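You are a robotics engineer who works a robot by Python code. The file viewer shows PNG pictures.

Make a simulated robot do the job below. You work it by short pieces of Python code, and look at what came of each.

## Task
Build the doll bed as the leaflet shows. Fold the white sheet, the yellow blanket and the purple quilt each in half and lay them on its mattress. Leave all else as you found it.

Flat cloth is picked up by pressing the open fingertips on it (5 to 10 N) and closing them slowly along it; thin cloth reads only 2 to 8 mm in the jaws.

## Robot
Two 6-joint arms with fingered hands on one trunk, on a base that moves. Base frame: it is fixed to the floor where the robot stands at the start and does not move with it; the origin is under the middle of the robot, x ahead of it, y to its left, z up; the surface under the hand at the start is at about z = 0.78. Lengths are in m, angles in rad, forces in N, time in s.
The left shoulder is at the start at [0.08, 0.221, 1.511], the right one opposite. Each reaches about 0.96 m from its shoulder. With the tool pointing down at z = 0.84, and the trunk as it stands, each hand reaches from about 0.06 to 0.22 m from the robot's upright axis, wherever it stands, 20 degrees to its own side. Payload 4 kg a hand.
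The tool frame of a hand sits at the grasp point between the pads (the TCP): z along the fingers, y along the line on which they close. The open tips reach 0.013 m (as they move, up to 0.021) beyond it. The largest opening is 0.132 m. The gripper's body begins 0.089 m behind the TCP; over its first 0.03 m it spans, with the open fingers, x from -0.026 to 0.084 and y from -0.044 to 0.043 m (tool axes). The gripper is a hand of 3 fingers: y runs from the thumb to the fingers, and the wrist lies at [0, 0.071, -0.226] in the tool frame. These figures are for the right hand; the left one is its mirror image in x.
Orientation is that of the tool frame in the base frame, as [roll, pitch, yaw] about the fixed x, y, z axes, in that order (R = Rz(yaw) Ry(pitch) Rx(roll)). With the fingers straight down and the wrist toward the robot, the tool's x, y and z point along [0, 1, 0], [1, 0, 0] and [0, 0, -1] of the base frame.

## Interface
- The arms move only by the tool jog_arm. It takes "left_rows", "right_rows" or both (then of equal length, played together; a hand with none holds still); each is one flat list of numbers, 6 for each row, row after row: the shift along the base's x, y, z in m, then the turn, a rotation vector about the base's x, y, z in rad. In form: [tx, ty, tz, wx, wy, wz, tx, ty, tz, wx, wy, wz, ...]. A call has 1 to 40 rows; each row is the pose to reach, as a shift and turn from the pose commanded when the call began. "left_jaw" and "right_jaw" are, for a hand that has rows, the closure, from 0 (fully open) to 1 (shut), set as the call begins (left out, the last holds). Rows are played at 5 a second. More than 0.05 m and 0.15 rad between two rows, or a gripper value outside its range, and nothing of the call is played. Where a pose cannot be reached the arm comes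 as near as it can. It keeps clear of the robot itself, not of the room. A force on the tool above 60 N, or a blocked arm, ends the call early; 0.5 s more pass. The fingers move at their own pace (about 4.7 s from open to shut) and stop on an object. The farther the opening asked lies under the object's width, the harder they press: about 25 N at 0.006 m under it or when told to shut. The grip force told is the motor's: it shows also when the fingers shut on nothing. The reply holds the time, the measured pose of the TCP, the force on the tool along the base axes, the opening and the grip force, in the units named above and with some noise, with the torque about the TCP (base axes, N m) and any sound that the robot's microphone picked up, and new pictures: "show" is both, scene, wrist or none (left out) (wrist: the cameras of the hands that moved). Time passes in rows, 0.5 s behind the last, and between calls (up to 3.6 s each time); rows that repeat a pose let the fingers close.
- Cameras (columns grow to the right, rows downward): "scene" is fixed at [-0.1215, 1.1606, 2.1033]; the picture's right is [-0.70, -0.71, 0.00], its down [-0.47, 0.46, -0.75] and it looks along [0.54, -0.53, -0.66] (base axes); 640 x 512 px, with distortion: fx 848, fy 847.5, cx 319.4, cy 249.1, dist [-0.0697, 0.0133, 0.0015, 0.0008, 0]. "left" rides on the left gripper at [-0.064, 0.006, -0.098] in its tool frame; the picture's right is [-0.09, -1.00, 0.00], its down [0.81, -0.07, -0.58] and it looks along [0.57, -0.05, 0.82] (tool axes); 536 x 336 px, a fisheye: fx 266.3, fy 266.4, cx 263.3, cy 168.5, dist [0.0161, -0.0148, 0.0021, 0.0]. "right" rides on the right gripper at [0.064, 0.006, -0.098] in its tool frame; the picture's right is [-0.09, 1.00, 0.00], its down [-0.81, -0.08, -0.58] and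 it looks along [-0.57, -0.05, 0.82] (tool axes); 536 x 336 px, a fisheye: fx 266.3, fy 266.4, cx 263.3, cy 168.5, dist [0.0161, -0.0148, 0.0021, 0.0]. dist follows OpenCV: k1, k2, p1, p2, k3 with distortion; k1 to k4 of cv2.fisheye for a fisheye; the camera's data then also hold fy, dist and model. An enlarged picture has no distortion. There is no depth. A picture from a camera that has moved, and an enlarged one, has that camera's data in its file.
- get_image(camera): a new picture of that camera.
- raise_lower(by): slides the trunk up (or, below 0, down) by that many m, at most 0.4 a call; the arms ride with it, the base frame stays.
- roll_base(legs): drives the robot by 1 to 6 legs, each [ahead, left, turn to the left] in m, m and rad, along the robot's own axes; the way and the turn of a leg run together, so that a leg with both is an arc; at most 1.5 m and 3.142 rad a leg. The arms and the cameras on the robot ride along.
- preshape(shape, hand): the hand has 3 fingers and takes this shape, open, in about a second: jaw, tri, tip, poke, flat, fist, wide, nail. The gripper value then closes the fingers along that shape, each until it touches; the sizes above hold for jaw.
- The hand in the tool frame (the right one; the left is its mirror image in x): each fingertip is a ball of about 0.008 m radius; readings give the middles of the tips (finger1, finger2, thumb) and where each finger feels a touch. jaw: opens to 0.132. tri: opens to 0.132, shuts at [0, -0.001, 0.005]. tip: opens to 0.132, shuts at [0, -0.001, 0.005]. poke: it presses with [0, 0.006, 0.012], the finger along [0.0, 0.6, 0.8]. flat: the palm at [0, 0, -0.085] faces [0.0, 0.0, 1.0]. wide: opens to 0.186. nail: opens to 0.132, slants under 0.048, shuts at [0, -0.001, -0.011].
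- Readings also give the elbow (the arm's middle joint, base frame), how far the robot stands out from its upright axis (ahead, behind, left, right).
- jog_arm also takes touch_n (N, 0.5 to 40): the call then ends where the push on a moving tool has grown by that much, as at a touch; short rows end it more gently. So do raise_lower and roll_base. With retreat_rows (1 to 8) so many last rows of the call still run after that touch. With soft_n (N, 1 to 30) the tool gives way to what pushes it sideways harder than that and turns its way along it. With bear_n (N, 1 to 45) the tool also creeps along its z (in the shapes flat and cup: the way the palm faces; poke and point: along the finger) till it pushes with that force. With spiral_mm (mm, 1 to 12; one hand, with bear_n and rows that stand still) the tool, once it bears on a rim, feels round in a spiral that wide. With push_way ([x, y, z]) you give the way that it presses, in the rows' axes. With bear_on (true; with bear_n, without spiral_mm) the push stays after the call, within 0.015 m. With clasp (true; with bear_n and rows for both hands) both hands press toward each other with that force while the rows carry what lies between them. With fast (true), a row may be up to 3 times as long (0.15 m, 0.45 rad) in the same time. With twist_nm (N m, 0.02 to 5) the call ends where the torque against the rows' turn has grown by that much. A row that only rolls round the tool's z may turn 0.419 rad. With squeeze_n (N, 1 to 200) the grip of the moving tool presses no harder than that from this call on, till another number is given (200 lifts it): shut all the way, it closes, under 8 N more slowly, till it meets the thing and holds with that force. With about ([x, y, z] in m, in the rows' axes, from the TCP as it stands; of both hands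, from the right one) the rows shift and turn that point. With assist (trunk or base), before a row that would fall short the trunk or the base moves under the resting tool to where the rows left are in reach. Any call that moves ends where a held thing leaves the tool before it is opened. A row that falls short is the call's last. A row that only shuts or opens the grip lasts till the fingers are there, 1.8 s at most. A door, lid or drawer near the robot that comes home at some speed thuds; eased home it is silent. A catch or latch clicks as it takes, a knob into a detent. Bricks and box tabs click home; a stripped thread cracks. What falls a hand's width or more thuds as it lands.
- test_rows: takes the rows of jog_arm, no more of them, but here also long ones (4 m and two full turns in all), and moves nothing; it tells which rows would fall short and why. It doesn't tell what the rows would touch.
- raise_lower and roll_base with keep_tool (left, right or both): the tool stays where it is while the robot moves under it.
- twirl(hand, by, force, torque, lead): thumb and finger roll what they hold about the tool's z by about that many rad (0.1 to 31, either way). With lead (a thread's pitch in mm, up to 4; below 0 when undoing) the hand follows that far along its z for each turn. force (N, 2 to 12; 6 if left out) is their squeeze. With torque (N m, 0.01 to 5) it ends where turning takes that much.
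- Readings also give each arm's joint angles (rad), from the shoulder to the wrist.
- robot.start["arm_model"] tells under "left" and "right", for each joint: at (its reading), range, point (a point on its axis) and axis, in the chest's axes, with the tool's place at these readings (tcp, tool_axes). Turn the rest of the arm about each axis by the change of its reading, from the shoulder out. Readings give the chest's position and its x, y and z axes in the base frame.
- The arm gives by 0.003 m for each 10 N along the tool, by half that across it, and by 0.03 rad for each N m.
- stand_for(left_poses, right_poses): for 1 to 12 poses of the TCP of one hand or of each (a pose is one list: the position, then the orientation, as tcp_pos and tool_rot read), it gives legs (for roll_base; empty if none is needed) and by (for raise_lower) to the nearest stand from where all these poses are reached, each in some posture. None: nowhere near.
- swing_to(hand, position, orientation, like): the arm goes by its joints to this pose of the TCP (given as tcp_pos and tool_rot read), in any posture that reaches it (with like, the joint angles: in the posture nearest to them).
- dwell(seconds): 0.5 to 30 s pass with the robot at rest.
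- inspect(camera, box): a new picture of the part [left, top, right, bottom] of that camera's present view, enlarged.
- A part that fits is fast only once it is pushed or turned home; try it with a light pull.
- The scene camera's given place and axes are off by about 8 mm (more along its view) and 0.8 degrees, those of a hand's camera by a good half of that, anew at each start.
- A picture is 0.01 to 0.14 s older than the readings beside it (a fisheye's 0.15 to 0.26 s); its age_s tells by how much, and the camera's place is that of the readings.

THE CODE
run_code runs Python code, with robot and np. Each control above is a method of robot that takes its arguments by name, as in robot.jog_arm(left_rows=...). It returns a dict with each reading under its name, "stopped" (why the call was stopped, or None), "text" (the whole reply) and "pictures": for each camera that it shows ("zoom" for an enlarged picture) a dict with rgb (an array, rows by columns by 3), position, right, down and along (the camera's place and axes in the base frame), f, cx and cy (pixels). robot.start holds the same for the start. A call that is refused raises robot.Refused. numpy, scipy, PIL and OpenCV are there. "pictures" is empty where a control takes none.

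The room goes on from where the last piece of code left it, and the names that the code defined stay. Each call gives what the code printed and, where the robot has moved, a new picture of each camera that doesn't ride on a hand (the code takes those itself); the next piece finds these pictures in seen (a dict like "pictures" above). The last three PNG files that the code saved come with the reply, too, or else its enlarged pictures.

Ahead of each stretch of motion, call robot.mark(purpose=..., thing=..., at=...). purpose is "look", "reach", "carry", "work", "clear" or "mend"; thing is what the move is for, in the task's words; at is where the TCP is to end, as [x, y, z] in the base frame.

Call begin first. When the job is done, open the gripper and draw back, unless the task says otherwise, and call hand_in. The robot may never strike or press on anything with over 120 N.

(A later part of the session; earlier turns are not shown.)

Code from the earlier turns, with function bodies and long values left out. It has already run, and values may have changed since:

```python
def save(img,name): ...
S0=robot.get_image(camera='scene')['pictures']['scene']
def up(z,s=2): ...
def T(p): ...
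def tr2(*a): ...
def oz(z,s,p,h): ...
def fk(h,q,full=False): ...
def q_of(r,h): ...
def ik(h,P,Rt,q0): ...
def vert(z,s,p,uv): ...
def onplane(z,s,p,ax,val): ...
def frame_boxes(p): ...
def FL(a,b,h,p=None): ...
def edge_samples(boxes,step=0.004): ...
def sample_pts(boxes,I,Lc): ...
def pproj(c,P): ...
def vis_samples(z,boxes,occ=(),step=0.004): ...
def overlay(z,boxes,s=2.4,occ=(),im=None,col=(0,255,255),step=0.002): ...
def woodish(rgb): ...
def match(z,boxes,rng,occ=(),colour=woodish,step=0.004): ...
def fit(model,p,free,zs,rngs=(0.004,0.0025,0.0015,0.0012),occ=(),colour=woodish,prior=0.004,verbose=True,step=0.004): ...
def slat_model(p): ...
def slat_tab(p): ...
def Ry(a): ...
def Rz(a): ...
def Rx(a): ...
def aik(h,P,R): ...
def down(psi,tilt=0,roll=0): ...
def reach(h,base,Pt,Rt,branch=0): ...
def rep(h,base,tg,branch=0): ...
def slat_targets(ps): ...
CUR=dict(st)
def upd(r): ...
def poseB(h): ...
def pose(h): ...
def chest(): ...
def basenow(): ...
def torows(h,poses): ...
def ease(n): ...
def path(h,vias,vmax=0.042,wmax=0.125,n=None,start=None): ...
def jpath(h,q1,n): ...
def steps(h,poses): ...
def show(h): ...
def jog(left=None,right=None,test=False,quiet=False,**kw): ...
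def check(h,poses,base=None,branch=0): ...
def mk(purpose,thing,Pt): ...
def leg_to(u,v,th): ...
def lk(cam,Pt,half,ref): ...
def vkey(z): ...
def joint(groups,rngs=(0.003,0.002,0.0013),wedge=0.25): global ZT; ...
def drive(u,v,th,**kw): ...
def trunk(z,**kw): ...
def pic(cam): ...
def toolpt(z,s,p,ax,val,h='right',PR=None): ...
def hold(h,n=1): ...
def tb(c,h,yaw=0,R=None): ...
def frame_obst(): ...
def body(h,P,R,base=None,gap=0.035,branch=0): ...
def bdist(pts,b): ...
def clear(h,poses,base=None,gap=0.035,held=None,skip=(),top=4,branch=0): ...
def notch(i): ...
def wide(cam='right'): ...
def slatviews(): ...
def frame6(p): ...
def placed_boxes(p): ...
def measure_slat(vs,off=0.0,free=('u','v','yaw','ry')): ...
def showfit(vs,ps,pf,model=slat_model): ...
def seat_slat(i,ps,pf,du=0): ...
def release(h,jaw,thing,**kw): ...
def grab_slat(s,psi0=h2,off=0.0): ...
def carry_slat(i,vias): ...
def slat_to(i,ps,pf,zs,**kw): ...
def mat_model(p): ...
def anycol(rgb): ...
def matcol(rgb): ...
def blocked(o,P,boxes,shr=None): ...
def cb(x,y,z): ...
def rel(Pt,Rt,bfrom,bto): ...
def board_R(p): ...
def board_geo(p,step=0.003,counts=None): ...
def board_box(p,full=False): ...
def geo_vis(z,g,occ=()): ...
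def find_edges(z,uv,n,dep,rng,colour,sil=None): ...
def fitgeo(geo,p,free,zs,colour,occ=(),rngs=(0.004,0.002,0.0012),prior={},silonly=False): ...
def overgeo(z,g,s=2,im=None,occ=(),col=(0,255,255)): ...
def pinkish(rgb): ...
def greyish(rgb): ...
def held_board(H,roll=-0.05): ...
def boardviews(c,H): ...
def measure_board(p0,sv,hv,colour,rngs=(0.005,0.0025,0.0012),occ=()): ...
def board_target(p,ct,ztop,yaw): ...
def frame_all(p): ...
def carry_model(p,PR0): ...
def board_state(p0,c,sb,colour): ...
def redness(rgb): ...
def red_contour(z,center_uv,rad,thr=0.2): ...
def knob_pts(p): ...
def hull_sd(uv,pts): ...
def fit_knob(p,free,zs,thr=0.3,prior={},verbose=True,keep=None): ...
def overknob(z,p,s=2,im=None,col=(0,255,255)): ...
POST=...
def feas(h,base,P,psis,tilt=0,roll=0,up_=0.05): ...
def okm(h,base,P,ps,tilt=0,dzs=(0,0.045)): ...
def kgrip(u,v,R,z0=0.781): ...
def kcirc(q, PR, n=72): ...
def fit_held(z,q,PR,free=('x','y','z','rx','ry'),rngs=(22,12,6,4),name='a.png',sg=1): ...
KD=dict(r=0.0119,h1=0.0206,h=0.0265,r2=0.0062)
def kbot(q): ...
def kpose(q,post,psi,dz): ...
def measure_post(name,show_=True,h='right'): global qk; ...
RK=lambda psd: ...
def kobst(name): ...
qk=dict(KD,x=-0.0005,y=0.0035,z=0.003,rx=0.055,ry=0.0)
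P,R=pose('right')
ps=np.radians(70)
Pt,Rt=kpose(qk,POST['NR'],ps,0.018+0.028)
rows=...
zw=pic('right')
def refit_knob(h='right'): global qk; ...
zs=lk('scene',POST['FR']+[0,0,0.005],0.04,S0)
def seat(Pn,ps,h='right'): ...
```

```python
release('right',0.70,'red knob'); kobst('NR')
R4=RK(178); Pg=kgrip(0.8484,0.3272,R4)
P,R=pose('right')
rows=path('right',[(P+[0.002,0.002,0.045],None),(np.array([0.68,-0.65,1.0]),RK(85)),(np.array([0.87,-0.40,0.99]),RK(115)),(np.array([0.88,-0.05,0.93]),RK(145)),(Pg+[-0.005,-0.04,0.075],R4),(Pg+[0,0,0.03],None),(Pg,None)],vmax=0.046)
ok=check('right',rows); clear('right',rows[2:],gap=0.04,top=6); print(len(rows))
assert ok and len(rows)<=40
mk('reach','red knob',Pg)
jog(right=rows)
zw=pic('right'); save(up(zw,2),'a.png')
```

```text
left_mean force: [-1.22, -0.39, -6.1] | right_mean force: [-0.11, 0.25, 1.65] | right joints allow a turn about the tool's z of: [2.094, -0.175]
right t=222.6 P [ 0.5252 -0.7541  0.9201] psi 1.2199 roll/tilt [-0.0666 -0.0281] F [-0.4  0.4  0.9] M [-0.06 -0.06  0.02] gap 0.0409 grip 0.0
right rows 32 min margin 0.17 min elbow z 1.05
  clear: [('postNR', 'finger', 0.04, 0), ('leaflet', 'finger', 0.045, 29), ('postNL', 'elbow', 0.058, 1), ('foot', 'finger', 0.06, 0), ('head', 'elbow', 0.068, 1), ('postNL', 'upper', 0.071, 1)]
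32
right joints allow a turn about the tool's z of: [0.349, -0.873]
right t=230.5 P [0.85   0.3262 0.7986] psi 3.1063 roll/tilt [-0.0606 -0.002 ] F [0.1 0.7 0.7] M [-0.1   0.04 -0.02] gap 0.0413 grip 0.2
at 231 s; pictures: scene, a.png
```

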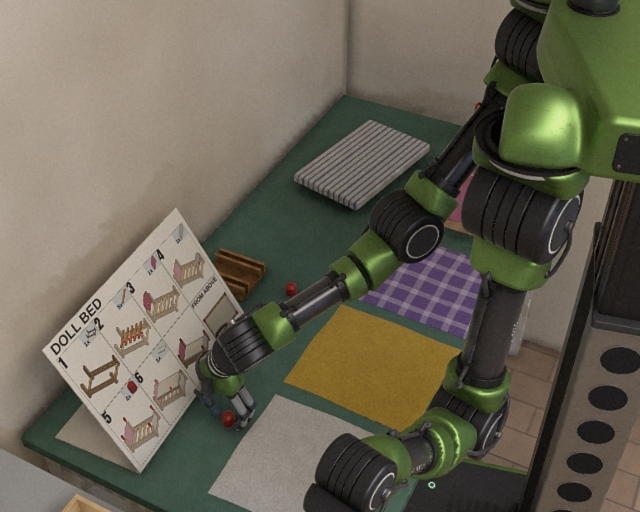

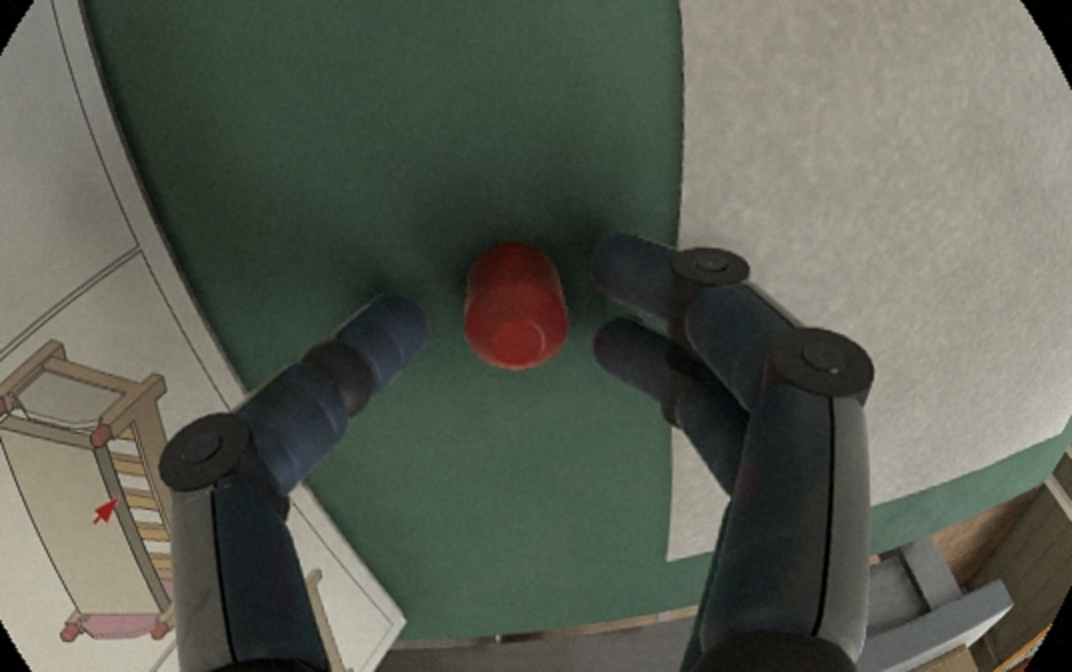

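```python
r=jog(right=hold('right',1),right_jaw=1.0,squeeze_n=25)
assert 0.012<CUR['right_finger_gap']<0.02
qk=dict(KD,x=0.0008,y=0.0035,z=0.0035,rx=0.06,ry=0.0)
ps=np.radians(102)
Pt,Rt=kpose(qk,POST['FL'],ps,0.018+0.028)
P,R=pose('right')
rows=path('right',[(P+[-0.002,-0.004,0.04],None),(np.array([0.85,0.1,0.92]),RK(155)),(np.array([0.83,-0.2,1.0]),RK(122)),(Pt+[0.015,0.035,0.008],Rt),(Pt,Rt)],vmax=0.046)
ok=check('right',rows+[kpose(qk,POST['FL'],ps,0)]); clear('right',rows+[kpose(qk,POST['FL'],ps,0)],gap=0.02,top=6,skip=('postFL',))
assert ok
mk('carry','red knob',Pt)
jog(right=rows)
refit_knob(); Pn=measure_post('FL')
```

```text
left_mean force: [-0.55, -0.01, -6.13] | right_mean force: [-0.39, 0.42, 0.73] | right_touch: [[0.0081, 0.0102, 0.0029], [-0.0069, 0.0093, 0.0044], [-0.0007, -0.0098, 0.0018]] | right joints allow a turn about the tool's z of: [0.349, -0.873]
right t=232.4 P [0.8498 0.3261 0.7984] psi 3.1063 roll/tilt [-0.0606 -0.002 ] F [-0.1  0.8  0.7] M [-0.11  0.02 -0.02] gap 0.0175 grip 17.6
right rows 21 min margin 0.18 min elbow z 1.05
  clear: [('head', 'finger', -0.002, 20), ('leaflet', 'finger', 0.054, 0), ('head', 'cam', 0.078, 20), ('head', 'palm', 0.08, 20), ('railF', 'finger', 0.096, 20), ('table', 'cam', 0.111, 0)]
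right_touch: [[0.0085, 0.009, 0.0034], [-0.0072, 0.0078, 0.0036], [-0.0016, -0.0112, 0.0028]] | right joints allow a turn about the tool's z of: [0.524, -0.349]
right t=237.1 P [ 0.7441 -0.3938  1.0129] psi 1.7821 roll/tilt [-0.0596  0.002 ] F [0.8 1.1 0.5] M [-0.18  0.13 -0.01] gap 0.0164 grip 17.4
touch centre [ 0.0013 -0.    ]
n 147 med 0.46 {'x': 0.0012, 'y': 0.0007, 'z': 0.0045, 'rx': 0.0283, 'ry': 0.021}
knob bottom [ 0.7423 -0.3928  0.9954] axis [-0.029  0.026 -0.999]
n 145 med 0.46 {'x': 0.0011, 'y': 0.0007, 'z': 0.0046, 'rx': 0.0282, 'ry': 0.0216}
n [259] med 0.66 {'u': 0.6317, 'v': -0.5711}
post [ 0.7404 -0.3903  0.9493] d [-0.0021 -0.0001  0.    ] knob bottom [ 0.7423 -0.3927  0.9954] axis [-0.03   0.026 -0.999]
at 237 s; pictures: scene, a.png, b.png
```

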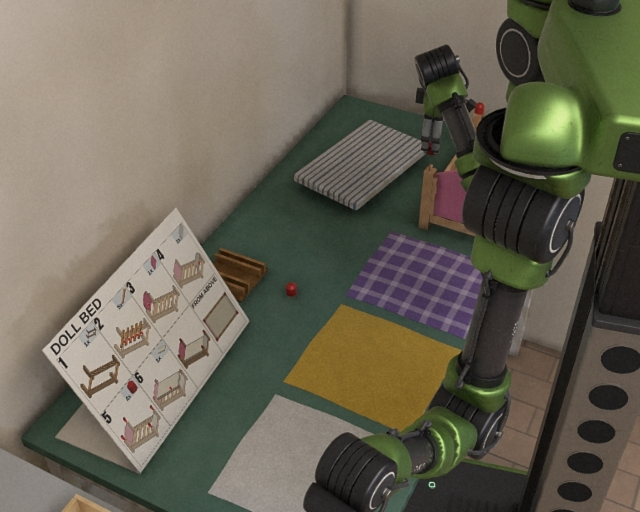

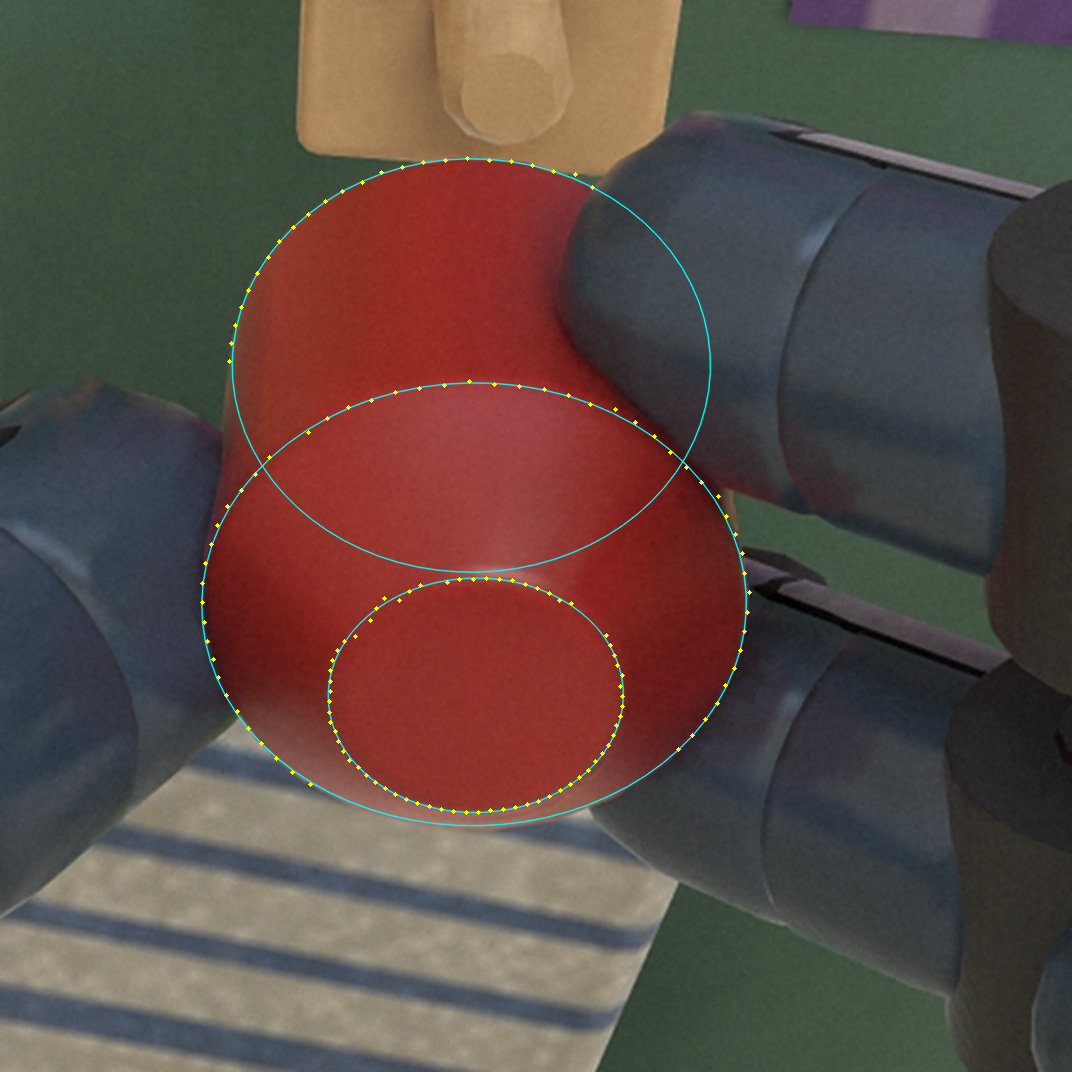

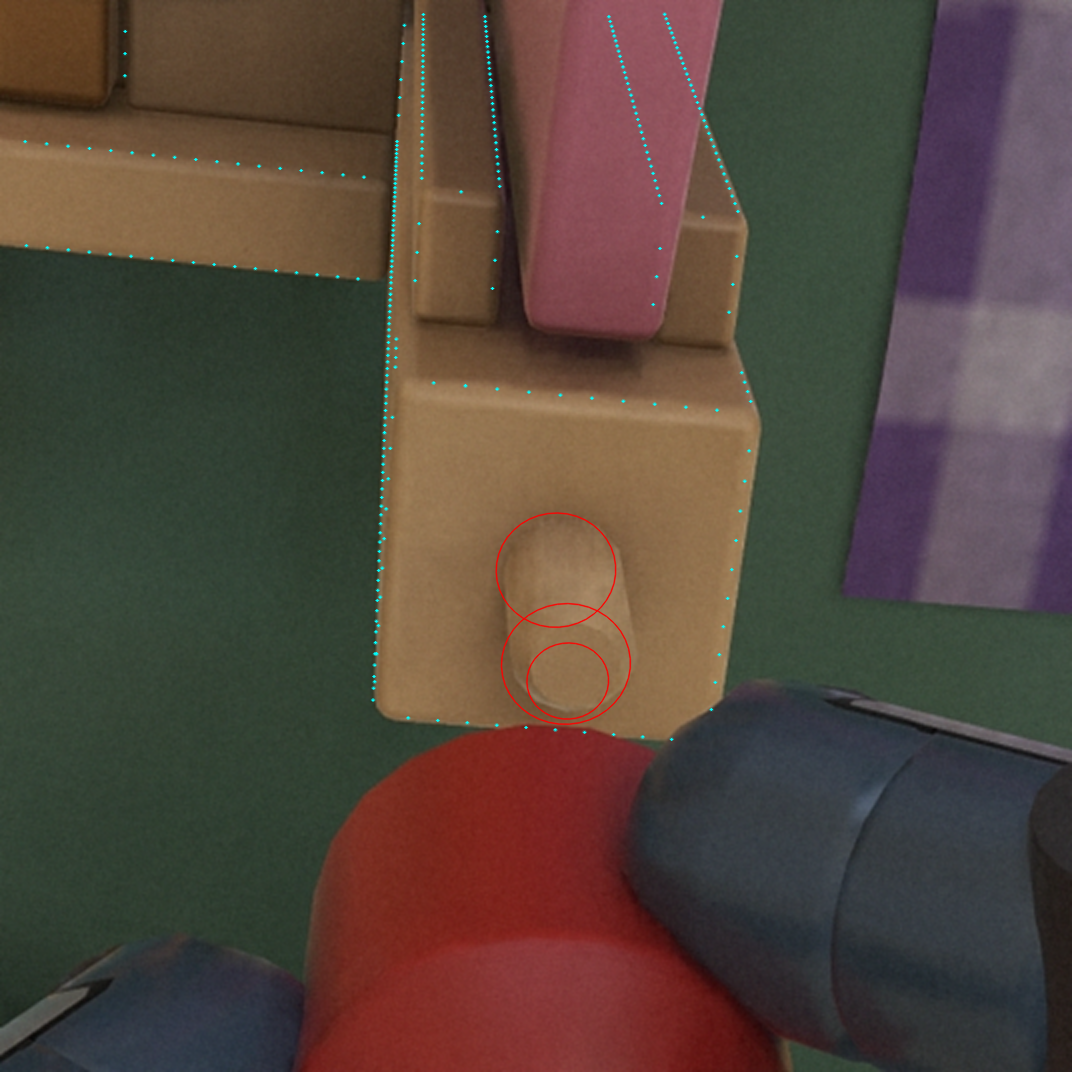

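```python
POST['FL']=np.array([0.7406,-0.3900,0.9493])
d=seat(POST['FL'],ps)
```

```text
right rows 12 min margin 0.23 min elbow z 1.05
STOPPED: stopped in row 12 (right hand): the force on the tool changed by as much as was asked; the commanded pose now lies on the row's line, as far along as the tool got
right_touch: [[0.0085, 0.0096, 0.0037], [-0.0075, 0.0074, 0.0028], [-0.001, -0.0113, 0.0032]] | right joints allow a turn about the tool's z of: [0.698, -0.349]
right t=240.3 P [ 0.7422 -0.3902  0.9668] psi 1.7838 roll/tilt [-0.0266 -0.023 ] F [-0.5  0.7  2.1] M [-0.09 -0.05  0.03] gap 0.0168 grip 22.7
knob bottom [ 0.0004  0.0004 -0.0001]
at 240 s; pictures: scene, a.png
```

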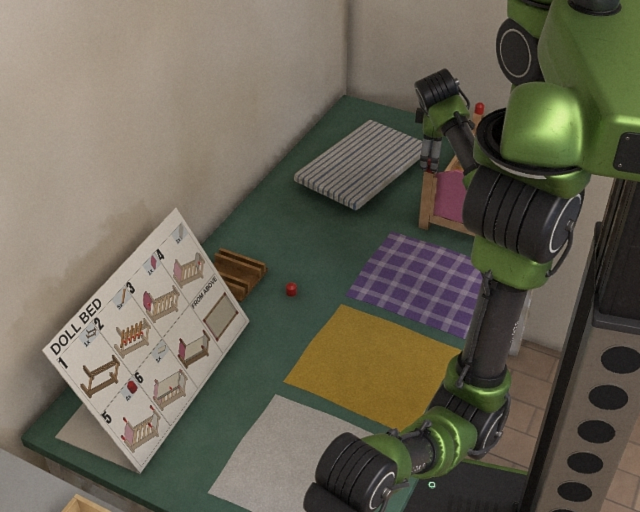

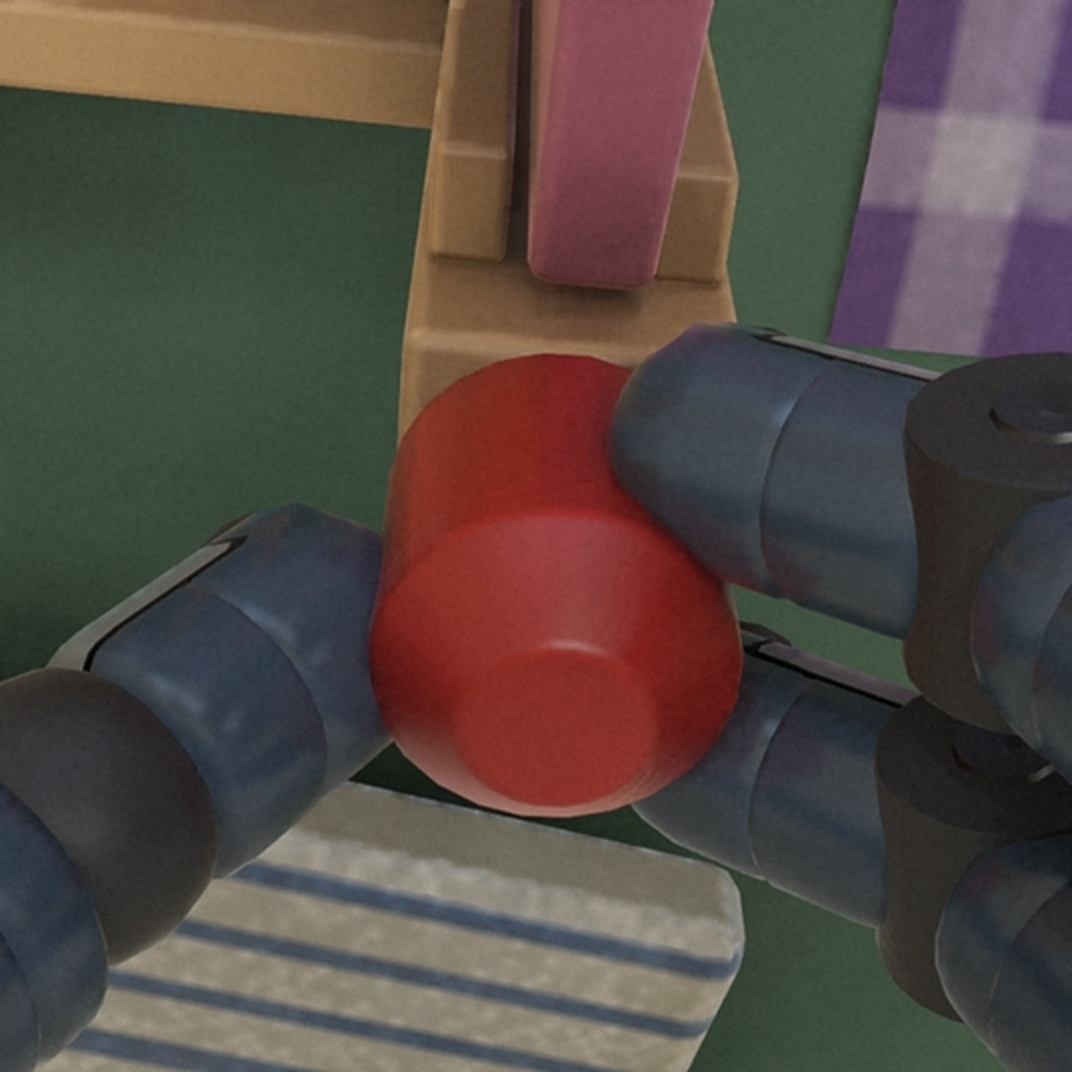

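```python
release('right',0.70,'red knob'); kobst('FL')
b=basenow(); R3=RK(118); Pg=kgrip(0.9146,-0.0385,R3)
rep('right',(*b[:3],1.525),{'K3':(Pg,R3),'NL':kpose(qk,POST['NL'],np.radians(65),0.046),'NL0':kpose(qk,POST['NL'],np.radians(65),0.0)})
trunk(1.525)
P,R=pose('right')
rows=path('right',[(P+[0.06,0.12,-0.04],RK(108)),(Pg+[-0.012,-0.03,0.075],R3),(Pg+[0,0,0.03],None),(Pg,None)],vmax=0.046)
ok=check('right',rows); clear('right',rows,gap=0.04,top=4)
assert ok
mk('reach','red knob',Pg)
jog(right=rows)
zw=pic('right'); save(up(zw,2),'a.png')
```

```text
left_mean force: [-0.52, -0.65, -6.21] | right_mean force: [-0.18, 0.22, 1.19] | right joints allow a turn about the tool's z of: [0.698, -0.349]
right t=242.1 P [ 0.7422 -0.3899  0.9664] psi 1.7838 roll/tilt [-0.0266 -0.023 ] F [ 0.1 -0.4  0.6] M [0.09 0.01 0.03] gap 0.0385 grip 0.0
K3       m=0.66 q=[-0.19  0.23  1.02 -0.68 -1.27 -1.43] elbow=[ 0.6  -0.12  1.17] wrist=[0.89 0.01 1.03]
NL       m=0.18 q=[ 1.45 -0.55  2.39 -0.45 -1.34 -2.36] elbow=[ 0.43 -0.01  1.19] wrist=[ 0.55 -0.33  1.24]
NL0      m=0.30 q=[ 1.45 -0.56  2.26 -0.47 -1.21 -2.3 ] elbow=[ 0.43 -0.01  1.19] wrist=[ 0.55 -0.33  1.19]
stopped None base [0.3599 0.0318 0.2232 1.5247]
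right rows 13 min margin 0.29 min elbow z 1.15
  clear: [('postFL', 'finger', 0.061, 1), ('head', 'finger', 0.076, 1), ('leaflet', 'finger', 0.082, 12), ('table', 'cam', 0.1, 12)]
right joints allow a turn about the tool's z of: [4.887, -1.222]
right t=247.3 P [ 0.9149 -0.0389  0.7988] psi 2.0528 roll/tilt [-0.0526  0.007 ] F [-0.2  0.7  0.8] M [-0.1  -0.02  0.01] gap 0.0385 grip 0.0
at 247 s; pictures: scene, a.png
```

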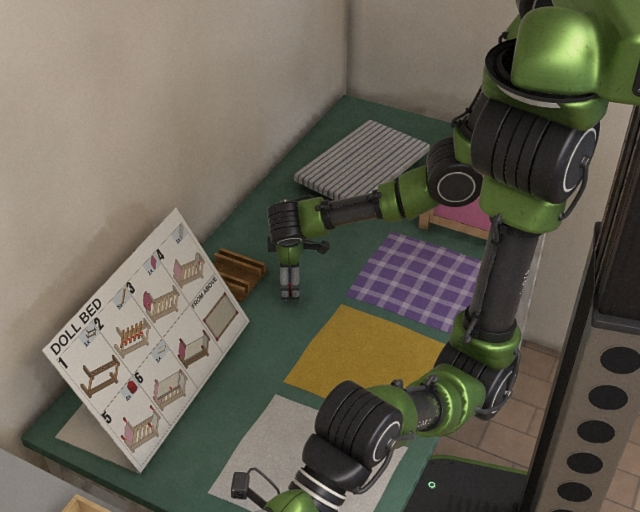

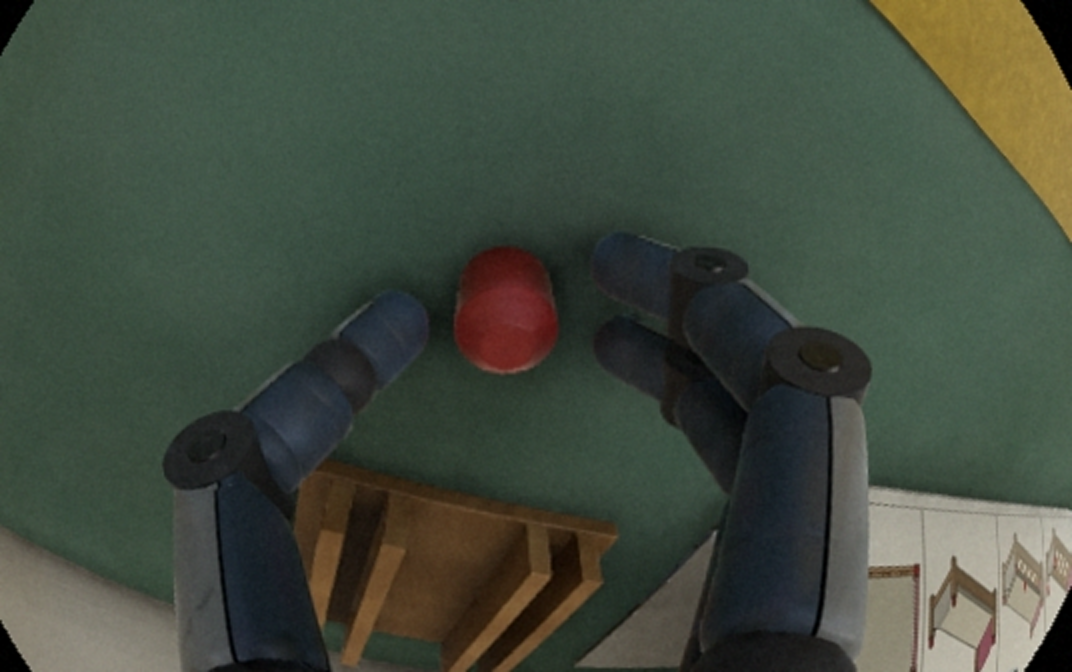

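```python
r=jog(right=hold('right',1),right_jaw=1.0,squeeze_n=25)
assert 0.012<CUR['right_finger_gap']<0.02
qk=dict(KD,x=0.0005,y=0.0028,z=0.0035,rx=0.055,ry=0.01)
ps=np.radians(68)
Pt,Rt=kpose(qk,POST['NL']+[-0.001,0,0],ps,0.018+0.028)
P,R=pose('right')
rows=path('right',[(P+[-0.004,-0.004,0.04],None),(np.array([0.81,-0.2,0.96]),RK(112)),(np.array([0.68,-0.34,1.016]),RK(95)),(Pt+[0.035,0.008,0.003],Rt),(Pt,Rt)],vmax=0.042)
ok=check('right',rows+[kpose(qk,POST['NL'],ps,0)]); clear('right',rows,gap=0.02,top=6,held=[(0,0.003,0.008,0.013)])
qs=np.array([reach('right',basenow(),*x)[0] for x in rows]); print(np.round(np.abs(np.diff(qs,axis=0)).max(0),2))
assert ok
mk('carry','red knob',Pt)
jog(right=rows)
refit_knob(); Pn=measure_post('NL')
```

```text
left_mean force: [-0.85, 0.12, -6.56] | right_mean force: [-0.52, 0.49, 0.84] | right_touch: [[0.007, 0.0111, 0.0037], [-0.0077, 0.0107, 0.0044], [-0.001, -0.0096, 0.0029]] | right joints allow a turn about the tool's z of: [4.887, -1.222]
right t=249.0 P [ 0.9149 -0.039   0.7989] psi 2.0528 roll/tilt [-0.0526  0.007 ] F [-0.3  0.7  0.9] M [-0.1  -0.02  0.02] gap 0.0154 grip 17.4
right rows 19 min margin 0.18 min elbow z 1.15
  clear: [('postNL', 'held', 0.014, 17), ('postNL', 'finger', 0.02, 17), ('head', 'held', 0.023, 16), ('head', 'finger', 0.03, 17), ('postFL', 'finger', 0.046, 11), ('postFL', 'held', 0.055, 11)]
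[0.16 0.08 0.19 0.06 0.09 0.12]
right_touch: [[0.0075, 0.0108, 0.0037], [-0.0069, 0.0101, 0.0047], [-0.0011, -0.0097, 0.0025]] | right hand out of reach, approached as far as the arm can: row 13 (row 13: the arm would meet the robot's body; short by 0.032 m and 0.087 rad) | right joints allow a turn about the tool's z of: [0.698, 0.0]
right t=252.1 P [ 0.6875 -0.3355  1.016 ] psi 1.6718 roll/tilt [-0.0606 -0.009 ] F [0.7 0.2 0.4] M [ 0.    0.1  -0.02] gap 0.0154 grip 17.7
touch centre [0.0007 0.0016]
n 145 med 0.48 {'x': 0.001, 'y': 0.0025, 'z': 0.0044, 'rx': 0.0702, 'ry': 0.0193}
knob bottom [ 0.6862 -0.333   0.9988] axis [-0.009 -0.011 -1.   ]
n 148 med 0.45 {'x': 0.001, 'y': 0.0025, 'z': 0.0045, 'rx': 0.0728, 'ry': 0.02}
Traceback (most recent call last):
  File "code114", line 13, in <module>
    refit_knob(); Pn=measure_post('NL')
                     ~~~~~~~~~~~~^^^^^^
  File "code98", line 6, in measure_post
    zp=lk(h,POST[name]+[0,0,-0.005],0.035,zw)
  File "code23", line 3, in lk
    def lk(cam,Pt,half,ref): return zoom(cam,box_at(cam,B(Pt),half,ref))
                                    ~~~~^^^^^^^^^^^^^^^^^^^^^^^^^^^^^^^^
  File "code9", line 15, in zoom
    r=robot.inspect(camera=cam,box=[int(b) for b in box]); z=tag(r['pictures']['zoom'],cam)
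Refused: -74 is not a number from 0 to 336
at 252 s; pictures: scene, a.png
```

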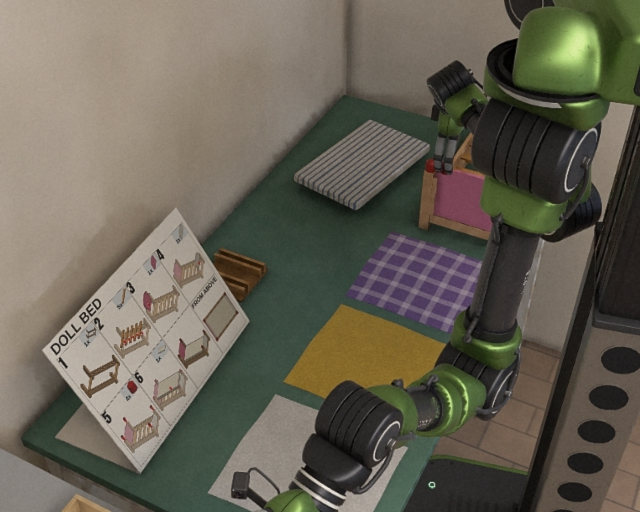

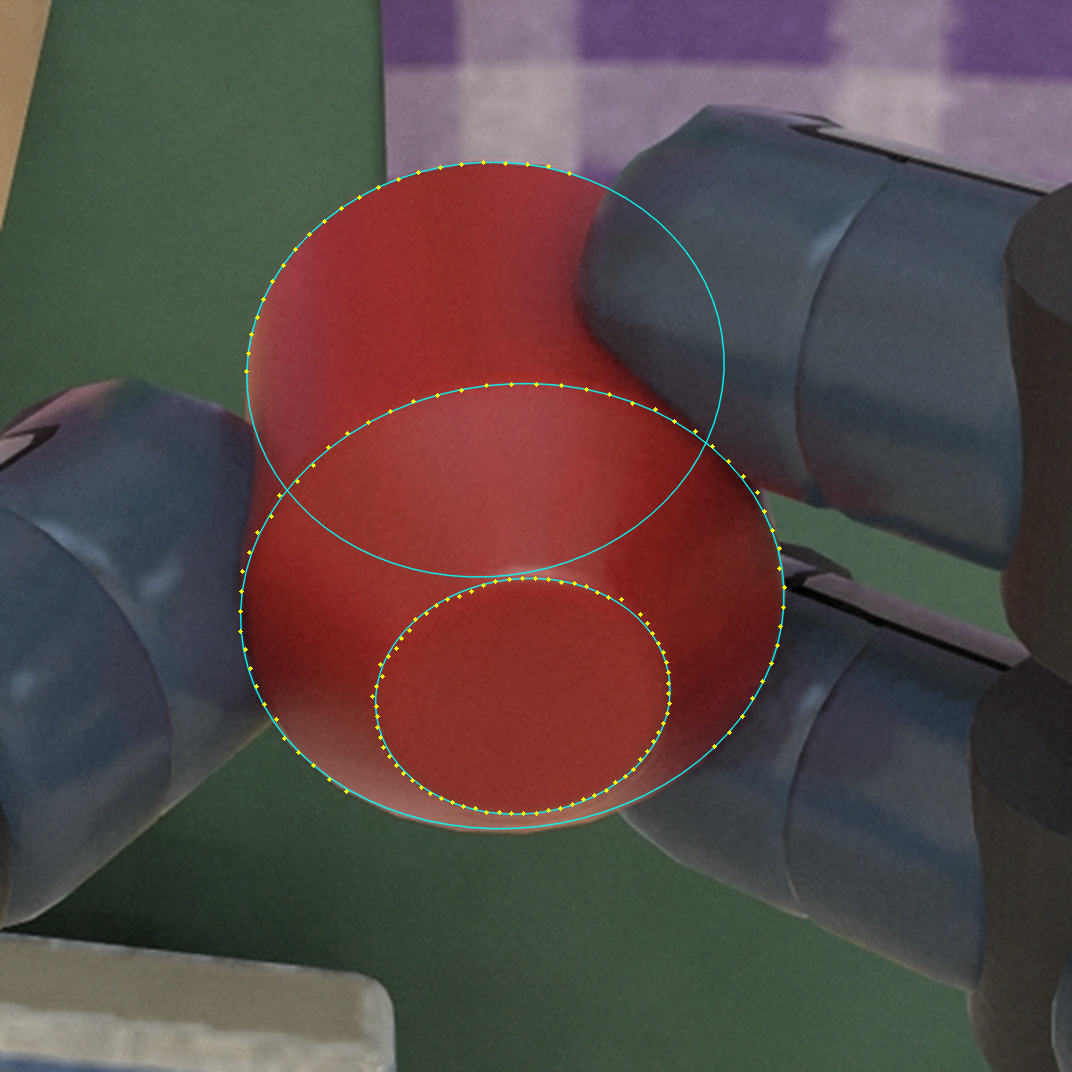

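```python
print(np.round(q_of(CUR,'right'),2),T(CUR['right_elbow']),basenow())
b=basenow(); E=T(CUR['right_elbow']); print('elbow in robot frame',Rz(-b[2])@(E-[b[0],b[1],0]))
for bb in [(0.36,0.03,0.22),(0.36,0.10,0.22),(0.36,0.14,0.22),(0.30,0.10,0.22),(0.28,0.05,0.22),(0.25,0.03,0.1),(0.22,0.0,0.0),(0.20,-0.03,-0.1)]:
    for psd in (50,68):
        r=reach('right',(*bb,1.525),*kpose(qk,POST['NL'],np.radians(psd),0.0)); r2=reach('right',(*bb,1.525),*kpose(qk,POST['NL'],np.radians(psd),0.046))
        print(bb,psd,'m %.2f %.2f'%(r[1],r2[1]),np.round(r[0],2),np.round(Rz(-bb[2])@(r[2]-[bb[0],bb[1],0]),3))
```

```text
[ 0.77 -0.41  2.33 -0.49 -1.5  -2.28] [ 0.3934 -0.1059  1.166 ] (np.float64(0.3595452114757686), np.float64(0.03204917613307988), np.float64(0.22324283074580104), np.float64(1.5247))
elbow in robot frame [ 0.0025 -0.142   1.166 ]
(0.36, 0.03, 0.22) 50 m 0.32 0.20 [ 1.44 -0.51  2.24 -0.54 -1.39 -2.08] [ 0.061 -0.072  1.179]
(0.36, 0.03, 0.22) 68 m 0.30 0.18 [ 1.5  -0.55  2.26 -0.39 -1.21 -2.42] [ 0.069 -0.06   1.185]
(0.36, 0.1, 0.22) 50 m 0.33 0.33 [ 1.53 -0.32  2.12 -0.5  -1.4  -2.19] [ 0.077 -0.14   1.157]
(0.36, 0.1, 0.22) 68 m 0.29 0.29 [ 1.58 -0.35  2.14 -0.34 -1.25 -2.52] [ 0.081 -0.129  1.159]
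(0.36, 0.14, 0.22) 50 m 0.30 0.30 [ 1.57 -0.21  2.03 -0.48 -1.41 -2.23] [ 0.08 -0.18  1.15]
(0.36, 0.14, 0.22) 68 m 0.26 0.26 [ 1.61 -0.24  2.05 -0.32 -1.27 -2.56] [ 0.082 -0.169  1.152]
(0.3, 0.1, 0.22) 50 m 0.49 0.37 [ 1.33 -0.26  2.07 -0.56 -1.52 -2.02] [ 0.066 -0.163  1.153]
(0.3, 0.1, 0.22) 68 m 0.47 0.35 [ 1.36 -0.3   2.1  -0.44 -1.35 -2.32] [ 0.065 -0.15   1.155]
(0.28, 0.05, 0.22) 50 m 0.42 0.30 [ 1.16 -0.35  2.14 -0.6  -1.59 -1.88] [ 0.043 -0.136  1.16 ]
(0.28, 0.05, 0.22) 68 m 0.40 0.28 [ 1.19 -0.39  2.17 -0.51 -1.4  -2.16] [ 0.041 -0.121  1.164]
(0.25, 0.03, 0.1) 50 m 0.27 0.16 [ 0.8  -0.32  2.11 -0.64 -1.74 -1.69] [ 0.024 -0.164  1.157]
(0.25, 0.03, 0.1) 68 m 0.42 0.30 [ 0.81 -0.36  2.14 -0.59 -1.54 -1.95] [ 0.014 -0.152  1.16 ]
(0.22, 0.0, 0.0) 50 m 0.13 0.02 [ 0.47 -0.26  2.06 -0.65 -1.88 -1.52] [ 0.029 -0.195  1.153]
(0.22, 0.0, 0.0) 68 m 0.32 0.21 [ 0.47 -0.3   2.1  -0.63 -1.69 -1.76] [ 0.014 -0.187  1.155]
(0.2, -0.03, -0.1) 50 m 0.02 -0.09 [ 0.2  -0.19  2.   -0.64 -1.98 -1.38] [ 0.049 -0.215  1.149]
(0.2, -0.03, -0.1) 68 m 0.21 0.10 [ 0.19 -0.23  2.04 -0.65 -1.8  -1.63] [ 0.033 -0.212  1.151]
at 252 s; pictures: none, as the robot has not moved
```

```python
def vtest(h,poses,bnew):
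    """test_rows for poses as they would be from the stand bnew (hand rides along)"""
    b=basenow(); out=[]
    for P,R in poses:
        p,r_=rel(P,R,b,bnew); out.append((p+[0,0,(b[3]-bnew[3]) if len(bnew)>3 else 0],r_))
    return out
b=basenow(); P,R=pose('right')
for bb in [(0.33,0.10,0.22),(0.30,0.09,0.22),(0.36,0.12,0.22)]:
    Pq,Rq=rel(P,R,bb,b)
    Pt,Rt=kpose(qk,POST['NL']+[-0.001,0,0],np.radians(62),0.046)
    rows=path('right',[(np.array([0.61,-0.355,1.016]),RK(80)),(Pt,Rt),kpose(qk,POST['NL'],np.radians(62),-0.005)],start=(Pq,Rq))
    print(bb,np.round(Pq,3)); check('right',rows,(*bb,b[3]))
    r=robot.test_rows(right_rows=torows('right',vtest('right',rows,bb))); print(r['text'][:300])
```

```text
(0.33, 0.1, 0.22) [ 0.657 -0.269  1.016]
right rows 9 min margin 0.26 min elbow z 1.15
every row is in reach
right fingertips at the last pose, as now bent (base frame): [[0.658, -0.256, 0.957], [0.681, -0.262, 0.957], [0.665, -0.288, 0.957]]
(0.3, 0.09, 0.22) [ 0.627 -0.279  1.016]
right rows 9 min margin 0.26 min elbow z 1.15
every row is in reach
right fingertips at the last pose, as now bent (base frame): [[0.684, -0.237, 0.957], [0.707, -0.244, 0.957], [0.69, -0.269, 0.957]]
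(0.36, 0.12, 0.22) [ 0.687 -0.249  1.016]
right rows 10 min margin 0.25 min elbow z 1.15
every row is in reach
right fingertips at the last pose, as now bent (base frame): [[0.636, -0.284, 0.957], [0.659, -0.29, 0.957], [0.642, -0.316, 0.957]]
at 252 s; pictures: scene
```

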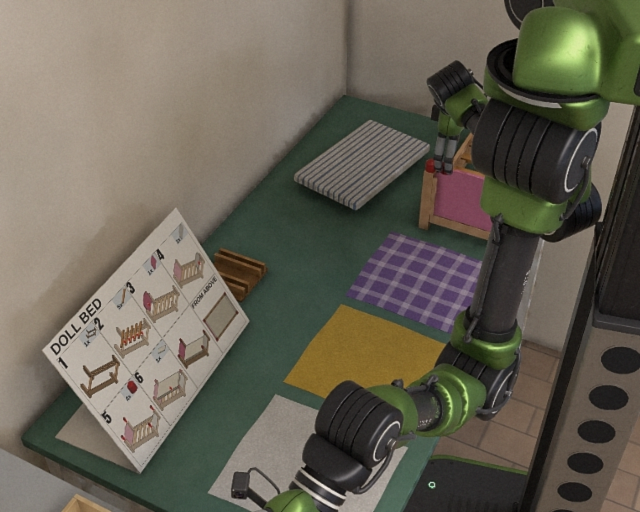

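```python
def reachable(left=None,right=None,bnew=None):
    a={}
    for h,rows in (('left',left),('right',right)):
        if rows is not None: a[h+'_rows']=torows(h,rows if bnew is None else vtest(h,rows,bnew))
    t=robot.test_rows(**a)['text']; ok=t.startswith('every row is in reach')
    if not ok: print(t[:600])
    return ok
bb=(0.28,0.07,0.21); ps=np.radians(64)
Pt,Rt=kpose(qk,POST['NL']+[-0.001,0,0],ps,0.046)
def mkrows(start=None): return path('right',[(np.array([0.565,-0.36,1.016]),RK(74)),(Pt,Rt)],start=start)
assert reachable(right=mkrows(rel(P,R,bb,b))+[kpose(qk,POST['NL'],ps,-0.006)],bnew=bb)
mk('carry','red knob',Pt)
drive(*bb)
rows=mkrows(); assert check('right',rows) and reachable(right=rows+[kpose(qk,POST['NL'],ps,-0.006)])
jog(right=rows)
refit_knob(); Pn=measure_post('NL')
```

```text
stopped None base [0.2816 0.0681 0.2137 1.5247] odo [0.2488, 0.1553, 0.523]
right rows 7 min margin 0.25 min elbow z 1.16
right_touch: [[0.008, 0.0106, 0.0038], [-0.0068, 0.0095, 0.0041], [-0.0012, -0.0101, 0.0035]] | right joints allow a turn about the tool's z of: [0.698, -0.698]
right t=256.3 P [ 0.52   -0.3942  1.0135] psi 1.1153 roll/tilt [-0.0686 -0.019 ] F [0.  0.7 0.7] M [-0.1   0.    0.02] gap 0.015 grip 17.8
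touch centre [0.0013 0.0012]
n 150 med 0.38 {'x': 0.001, 'y': 0.0019, 'z': 0.0044, 'rx': 0.0485, 'ry': 0.0274}
knob bottom [ 0.5201 -0.3916  0.9962] axis [ 0.001  0.022 -1.   ]
n 148 med 0.46 {'x': 0.0009, 'y': 0.0018, 'z': 0.0045, 'rx': 0.0482, 'ry': 0.0294}
n [302] med 0.25 {'u': 0.6317, 'v': -0.5707}
post [ 0.5205 -0.3915  0.9493] d [-0.0021  0.0003  0.    ] knob bottom [ 0.5201 -0.3916  0.9961] axis [-0.     0.023 -1.   ]
at 256 s; pictures: scene, a.png, b.png
```

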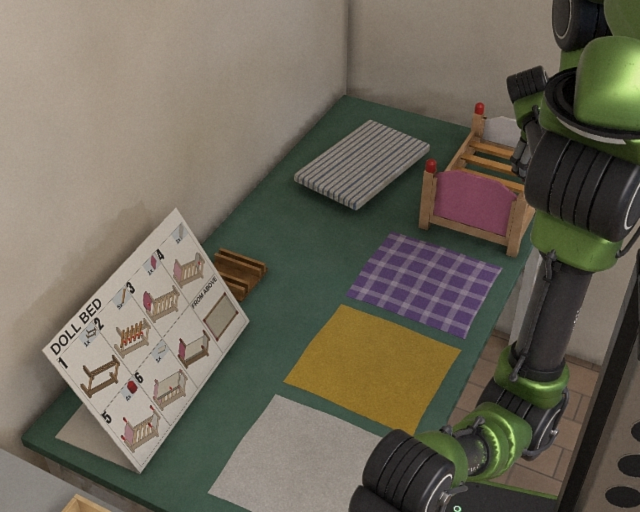

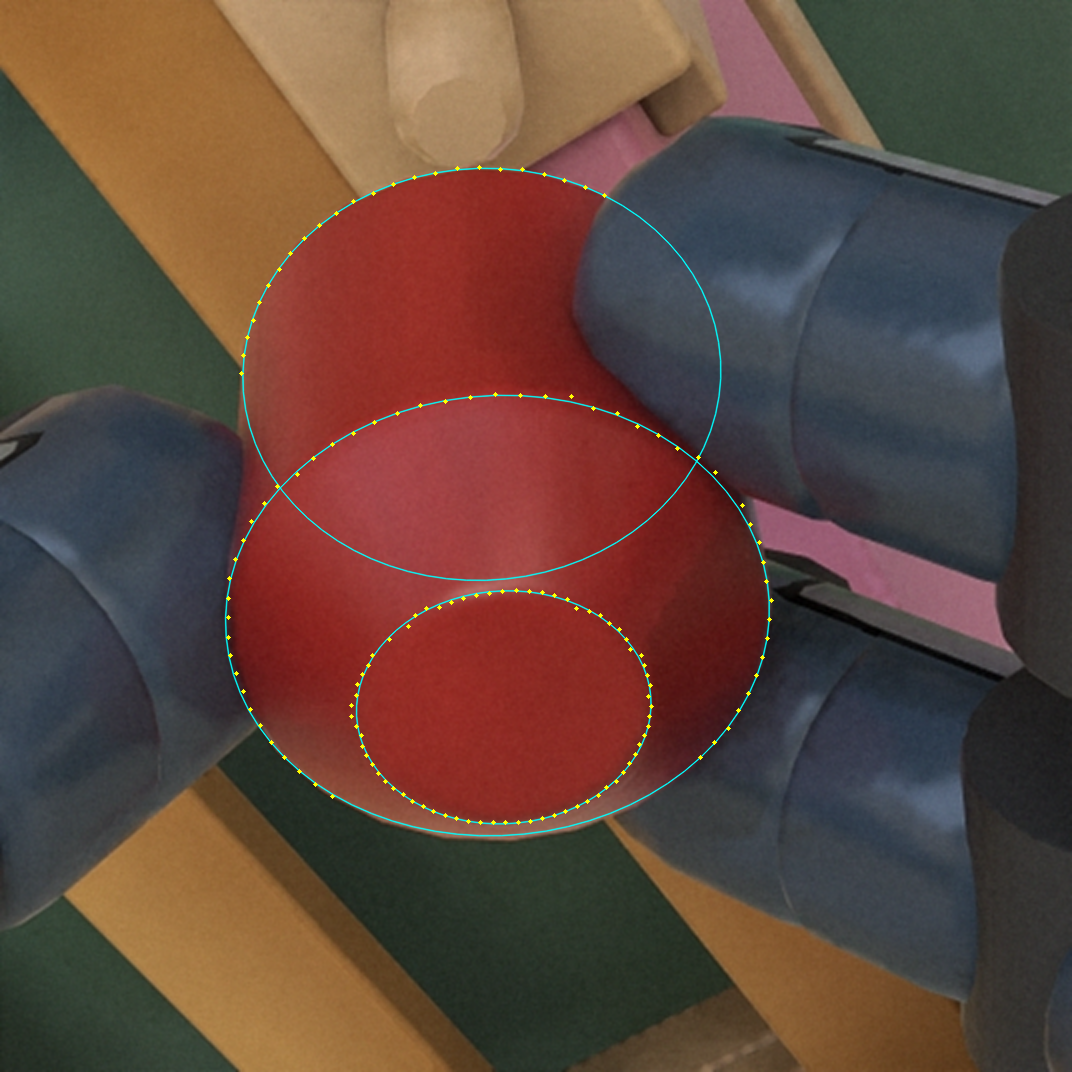

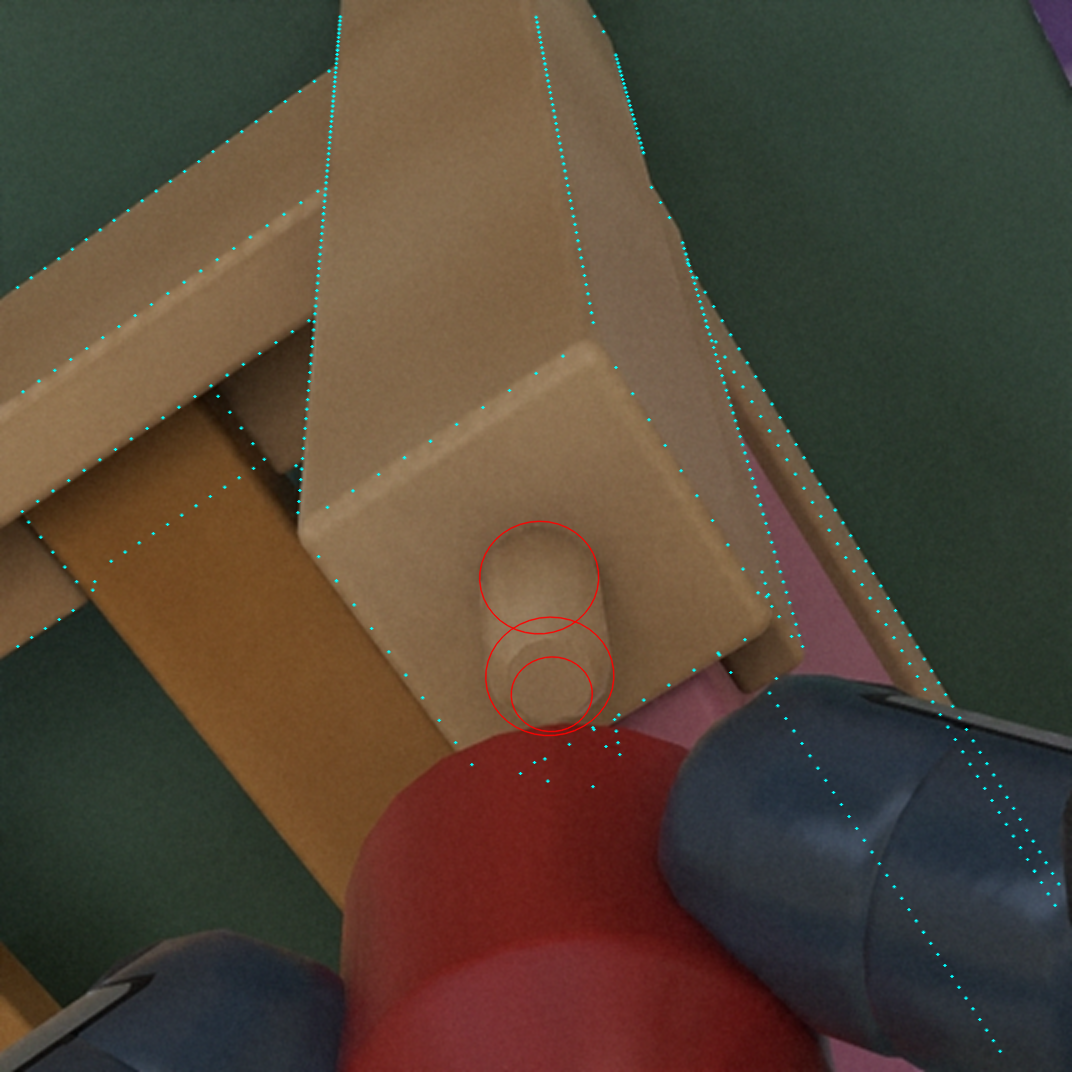

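```python
POST['NL']=np.array([0.5205,-0.3916,0.9493])
d=seat(POST['NL'],ps)
```

```text
right rows 12 min margin 0.32 min elbow z 1.16
STOPPED: stopped in row 12 (right hand): the force on the tool changed by as much as was asked; the commanded pose now lies on the row's line, as far along as the tool got
right_touch: [[0.0097, 0.01, 0.0043], [-0.0083, 0.0098, 0.0038], [-0.0012, -0.0098, 0.0025]] | right joints allow a turn about the tool's z of: [0.873, -0.698]
right t=259.4 P [ 0.52   -0.3937  0.967 ] psi 1.1169 roll/tilt [-0.0526 -0.035 ] F [0.6 0.8 1.7] M [-0.09  0.08 -0.01] gap 0.0154 grip 21.3
knob bottom [-0.0002  0.0002  0.0003]
at 259 s; pictures: scene, a.png
```

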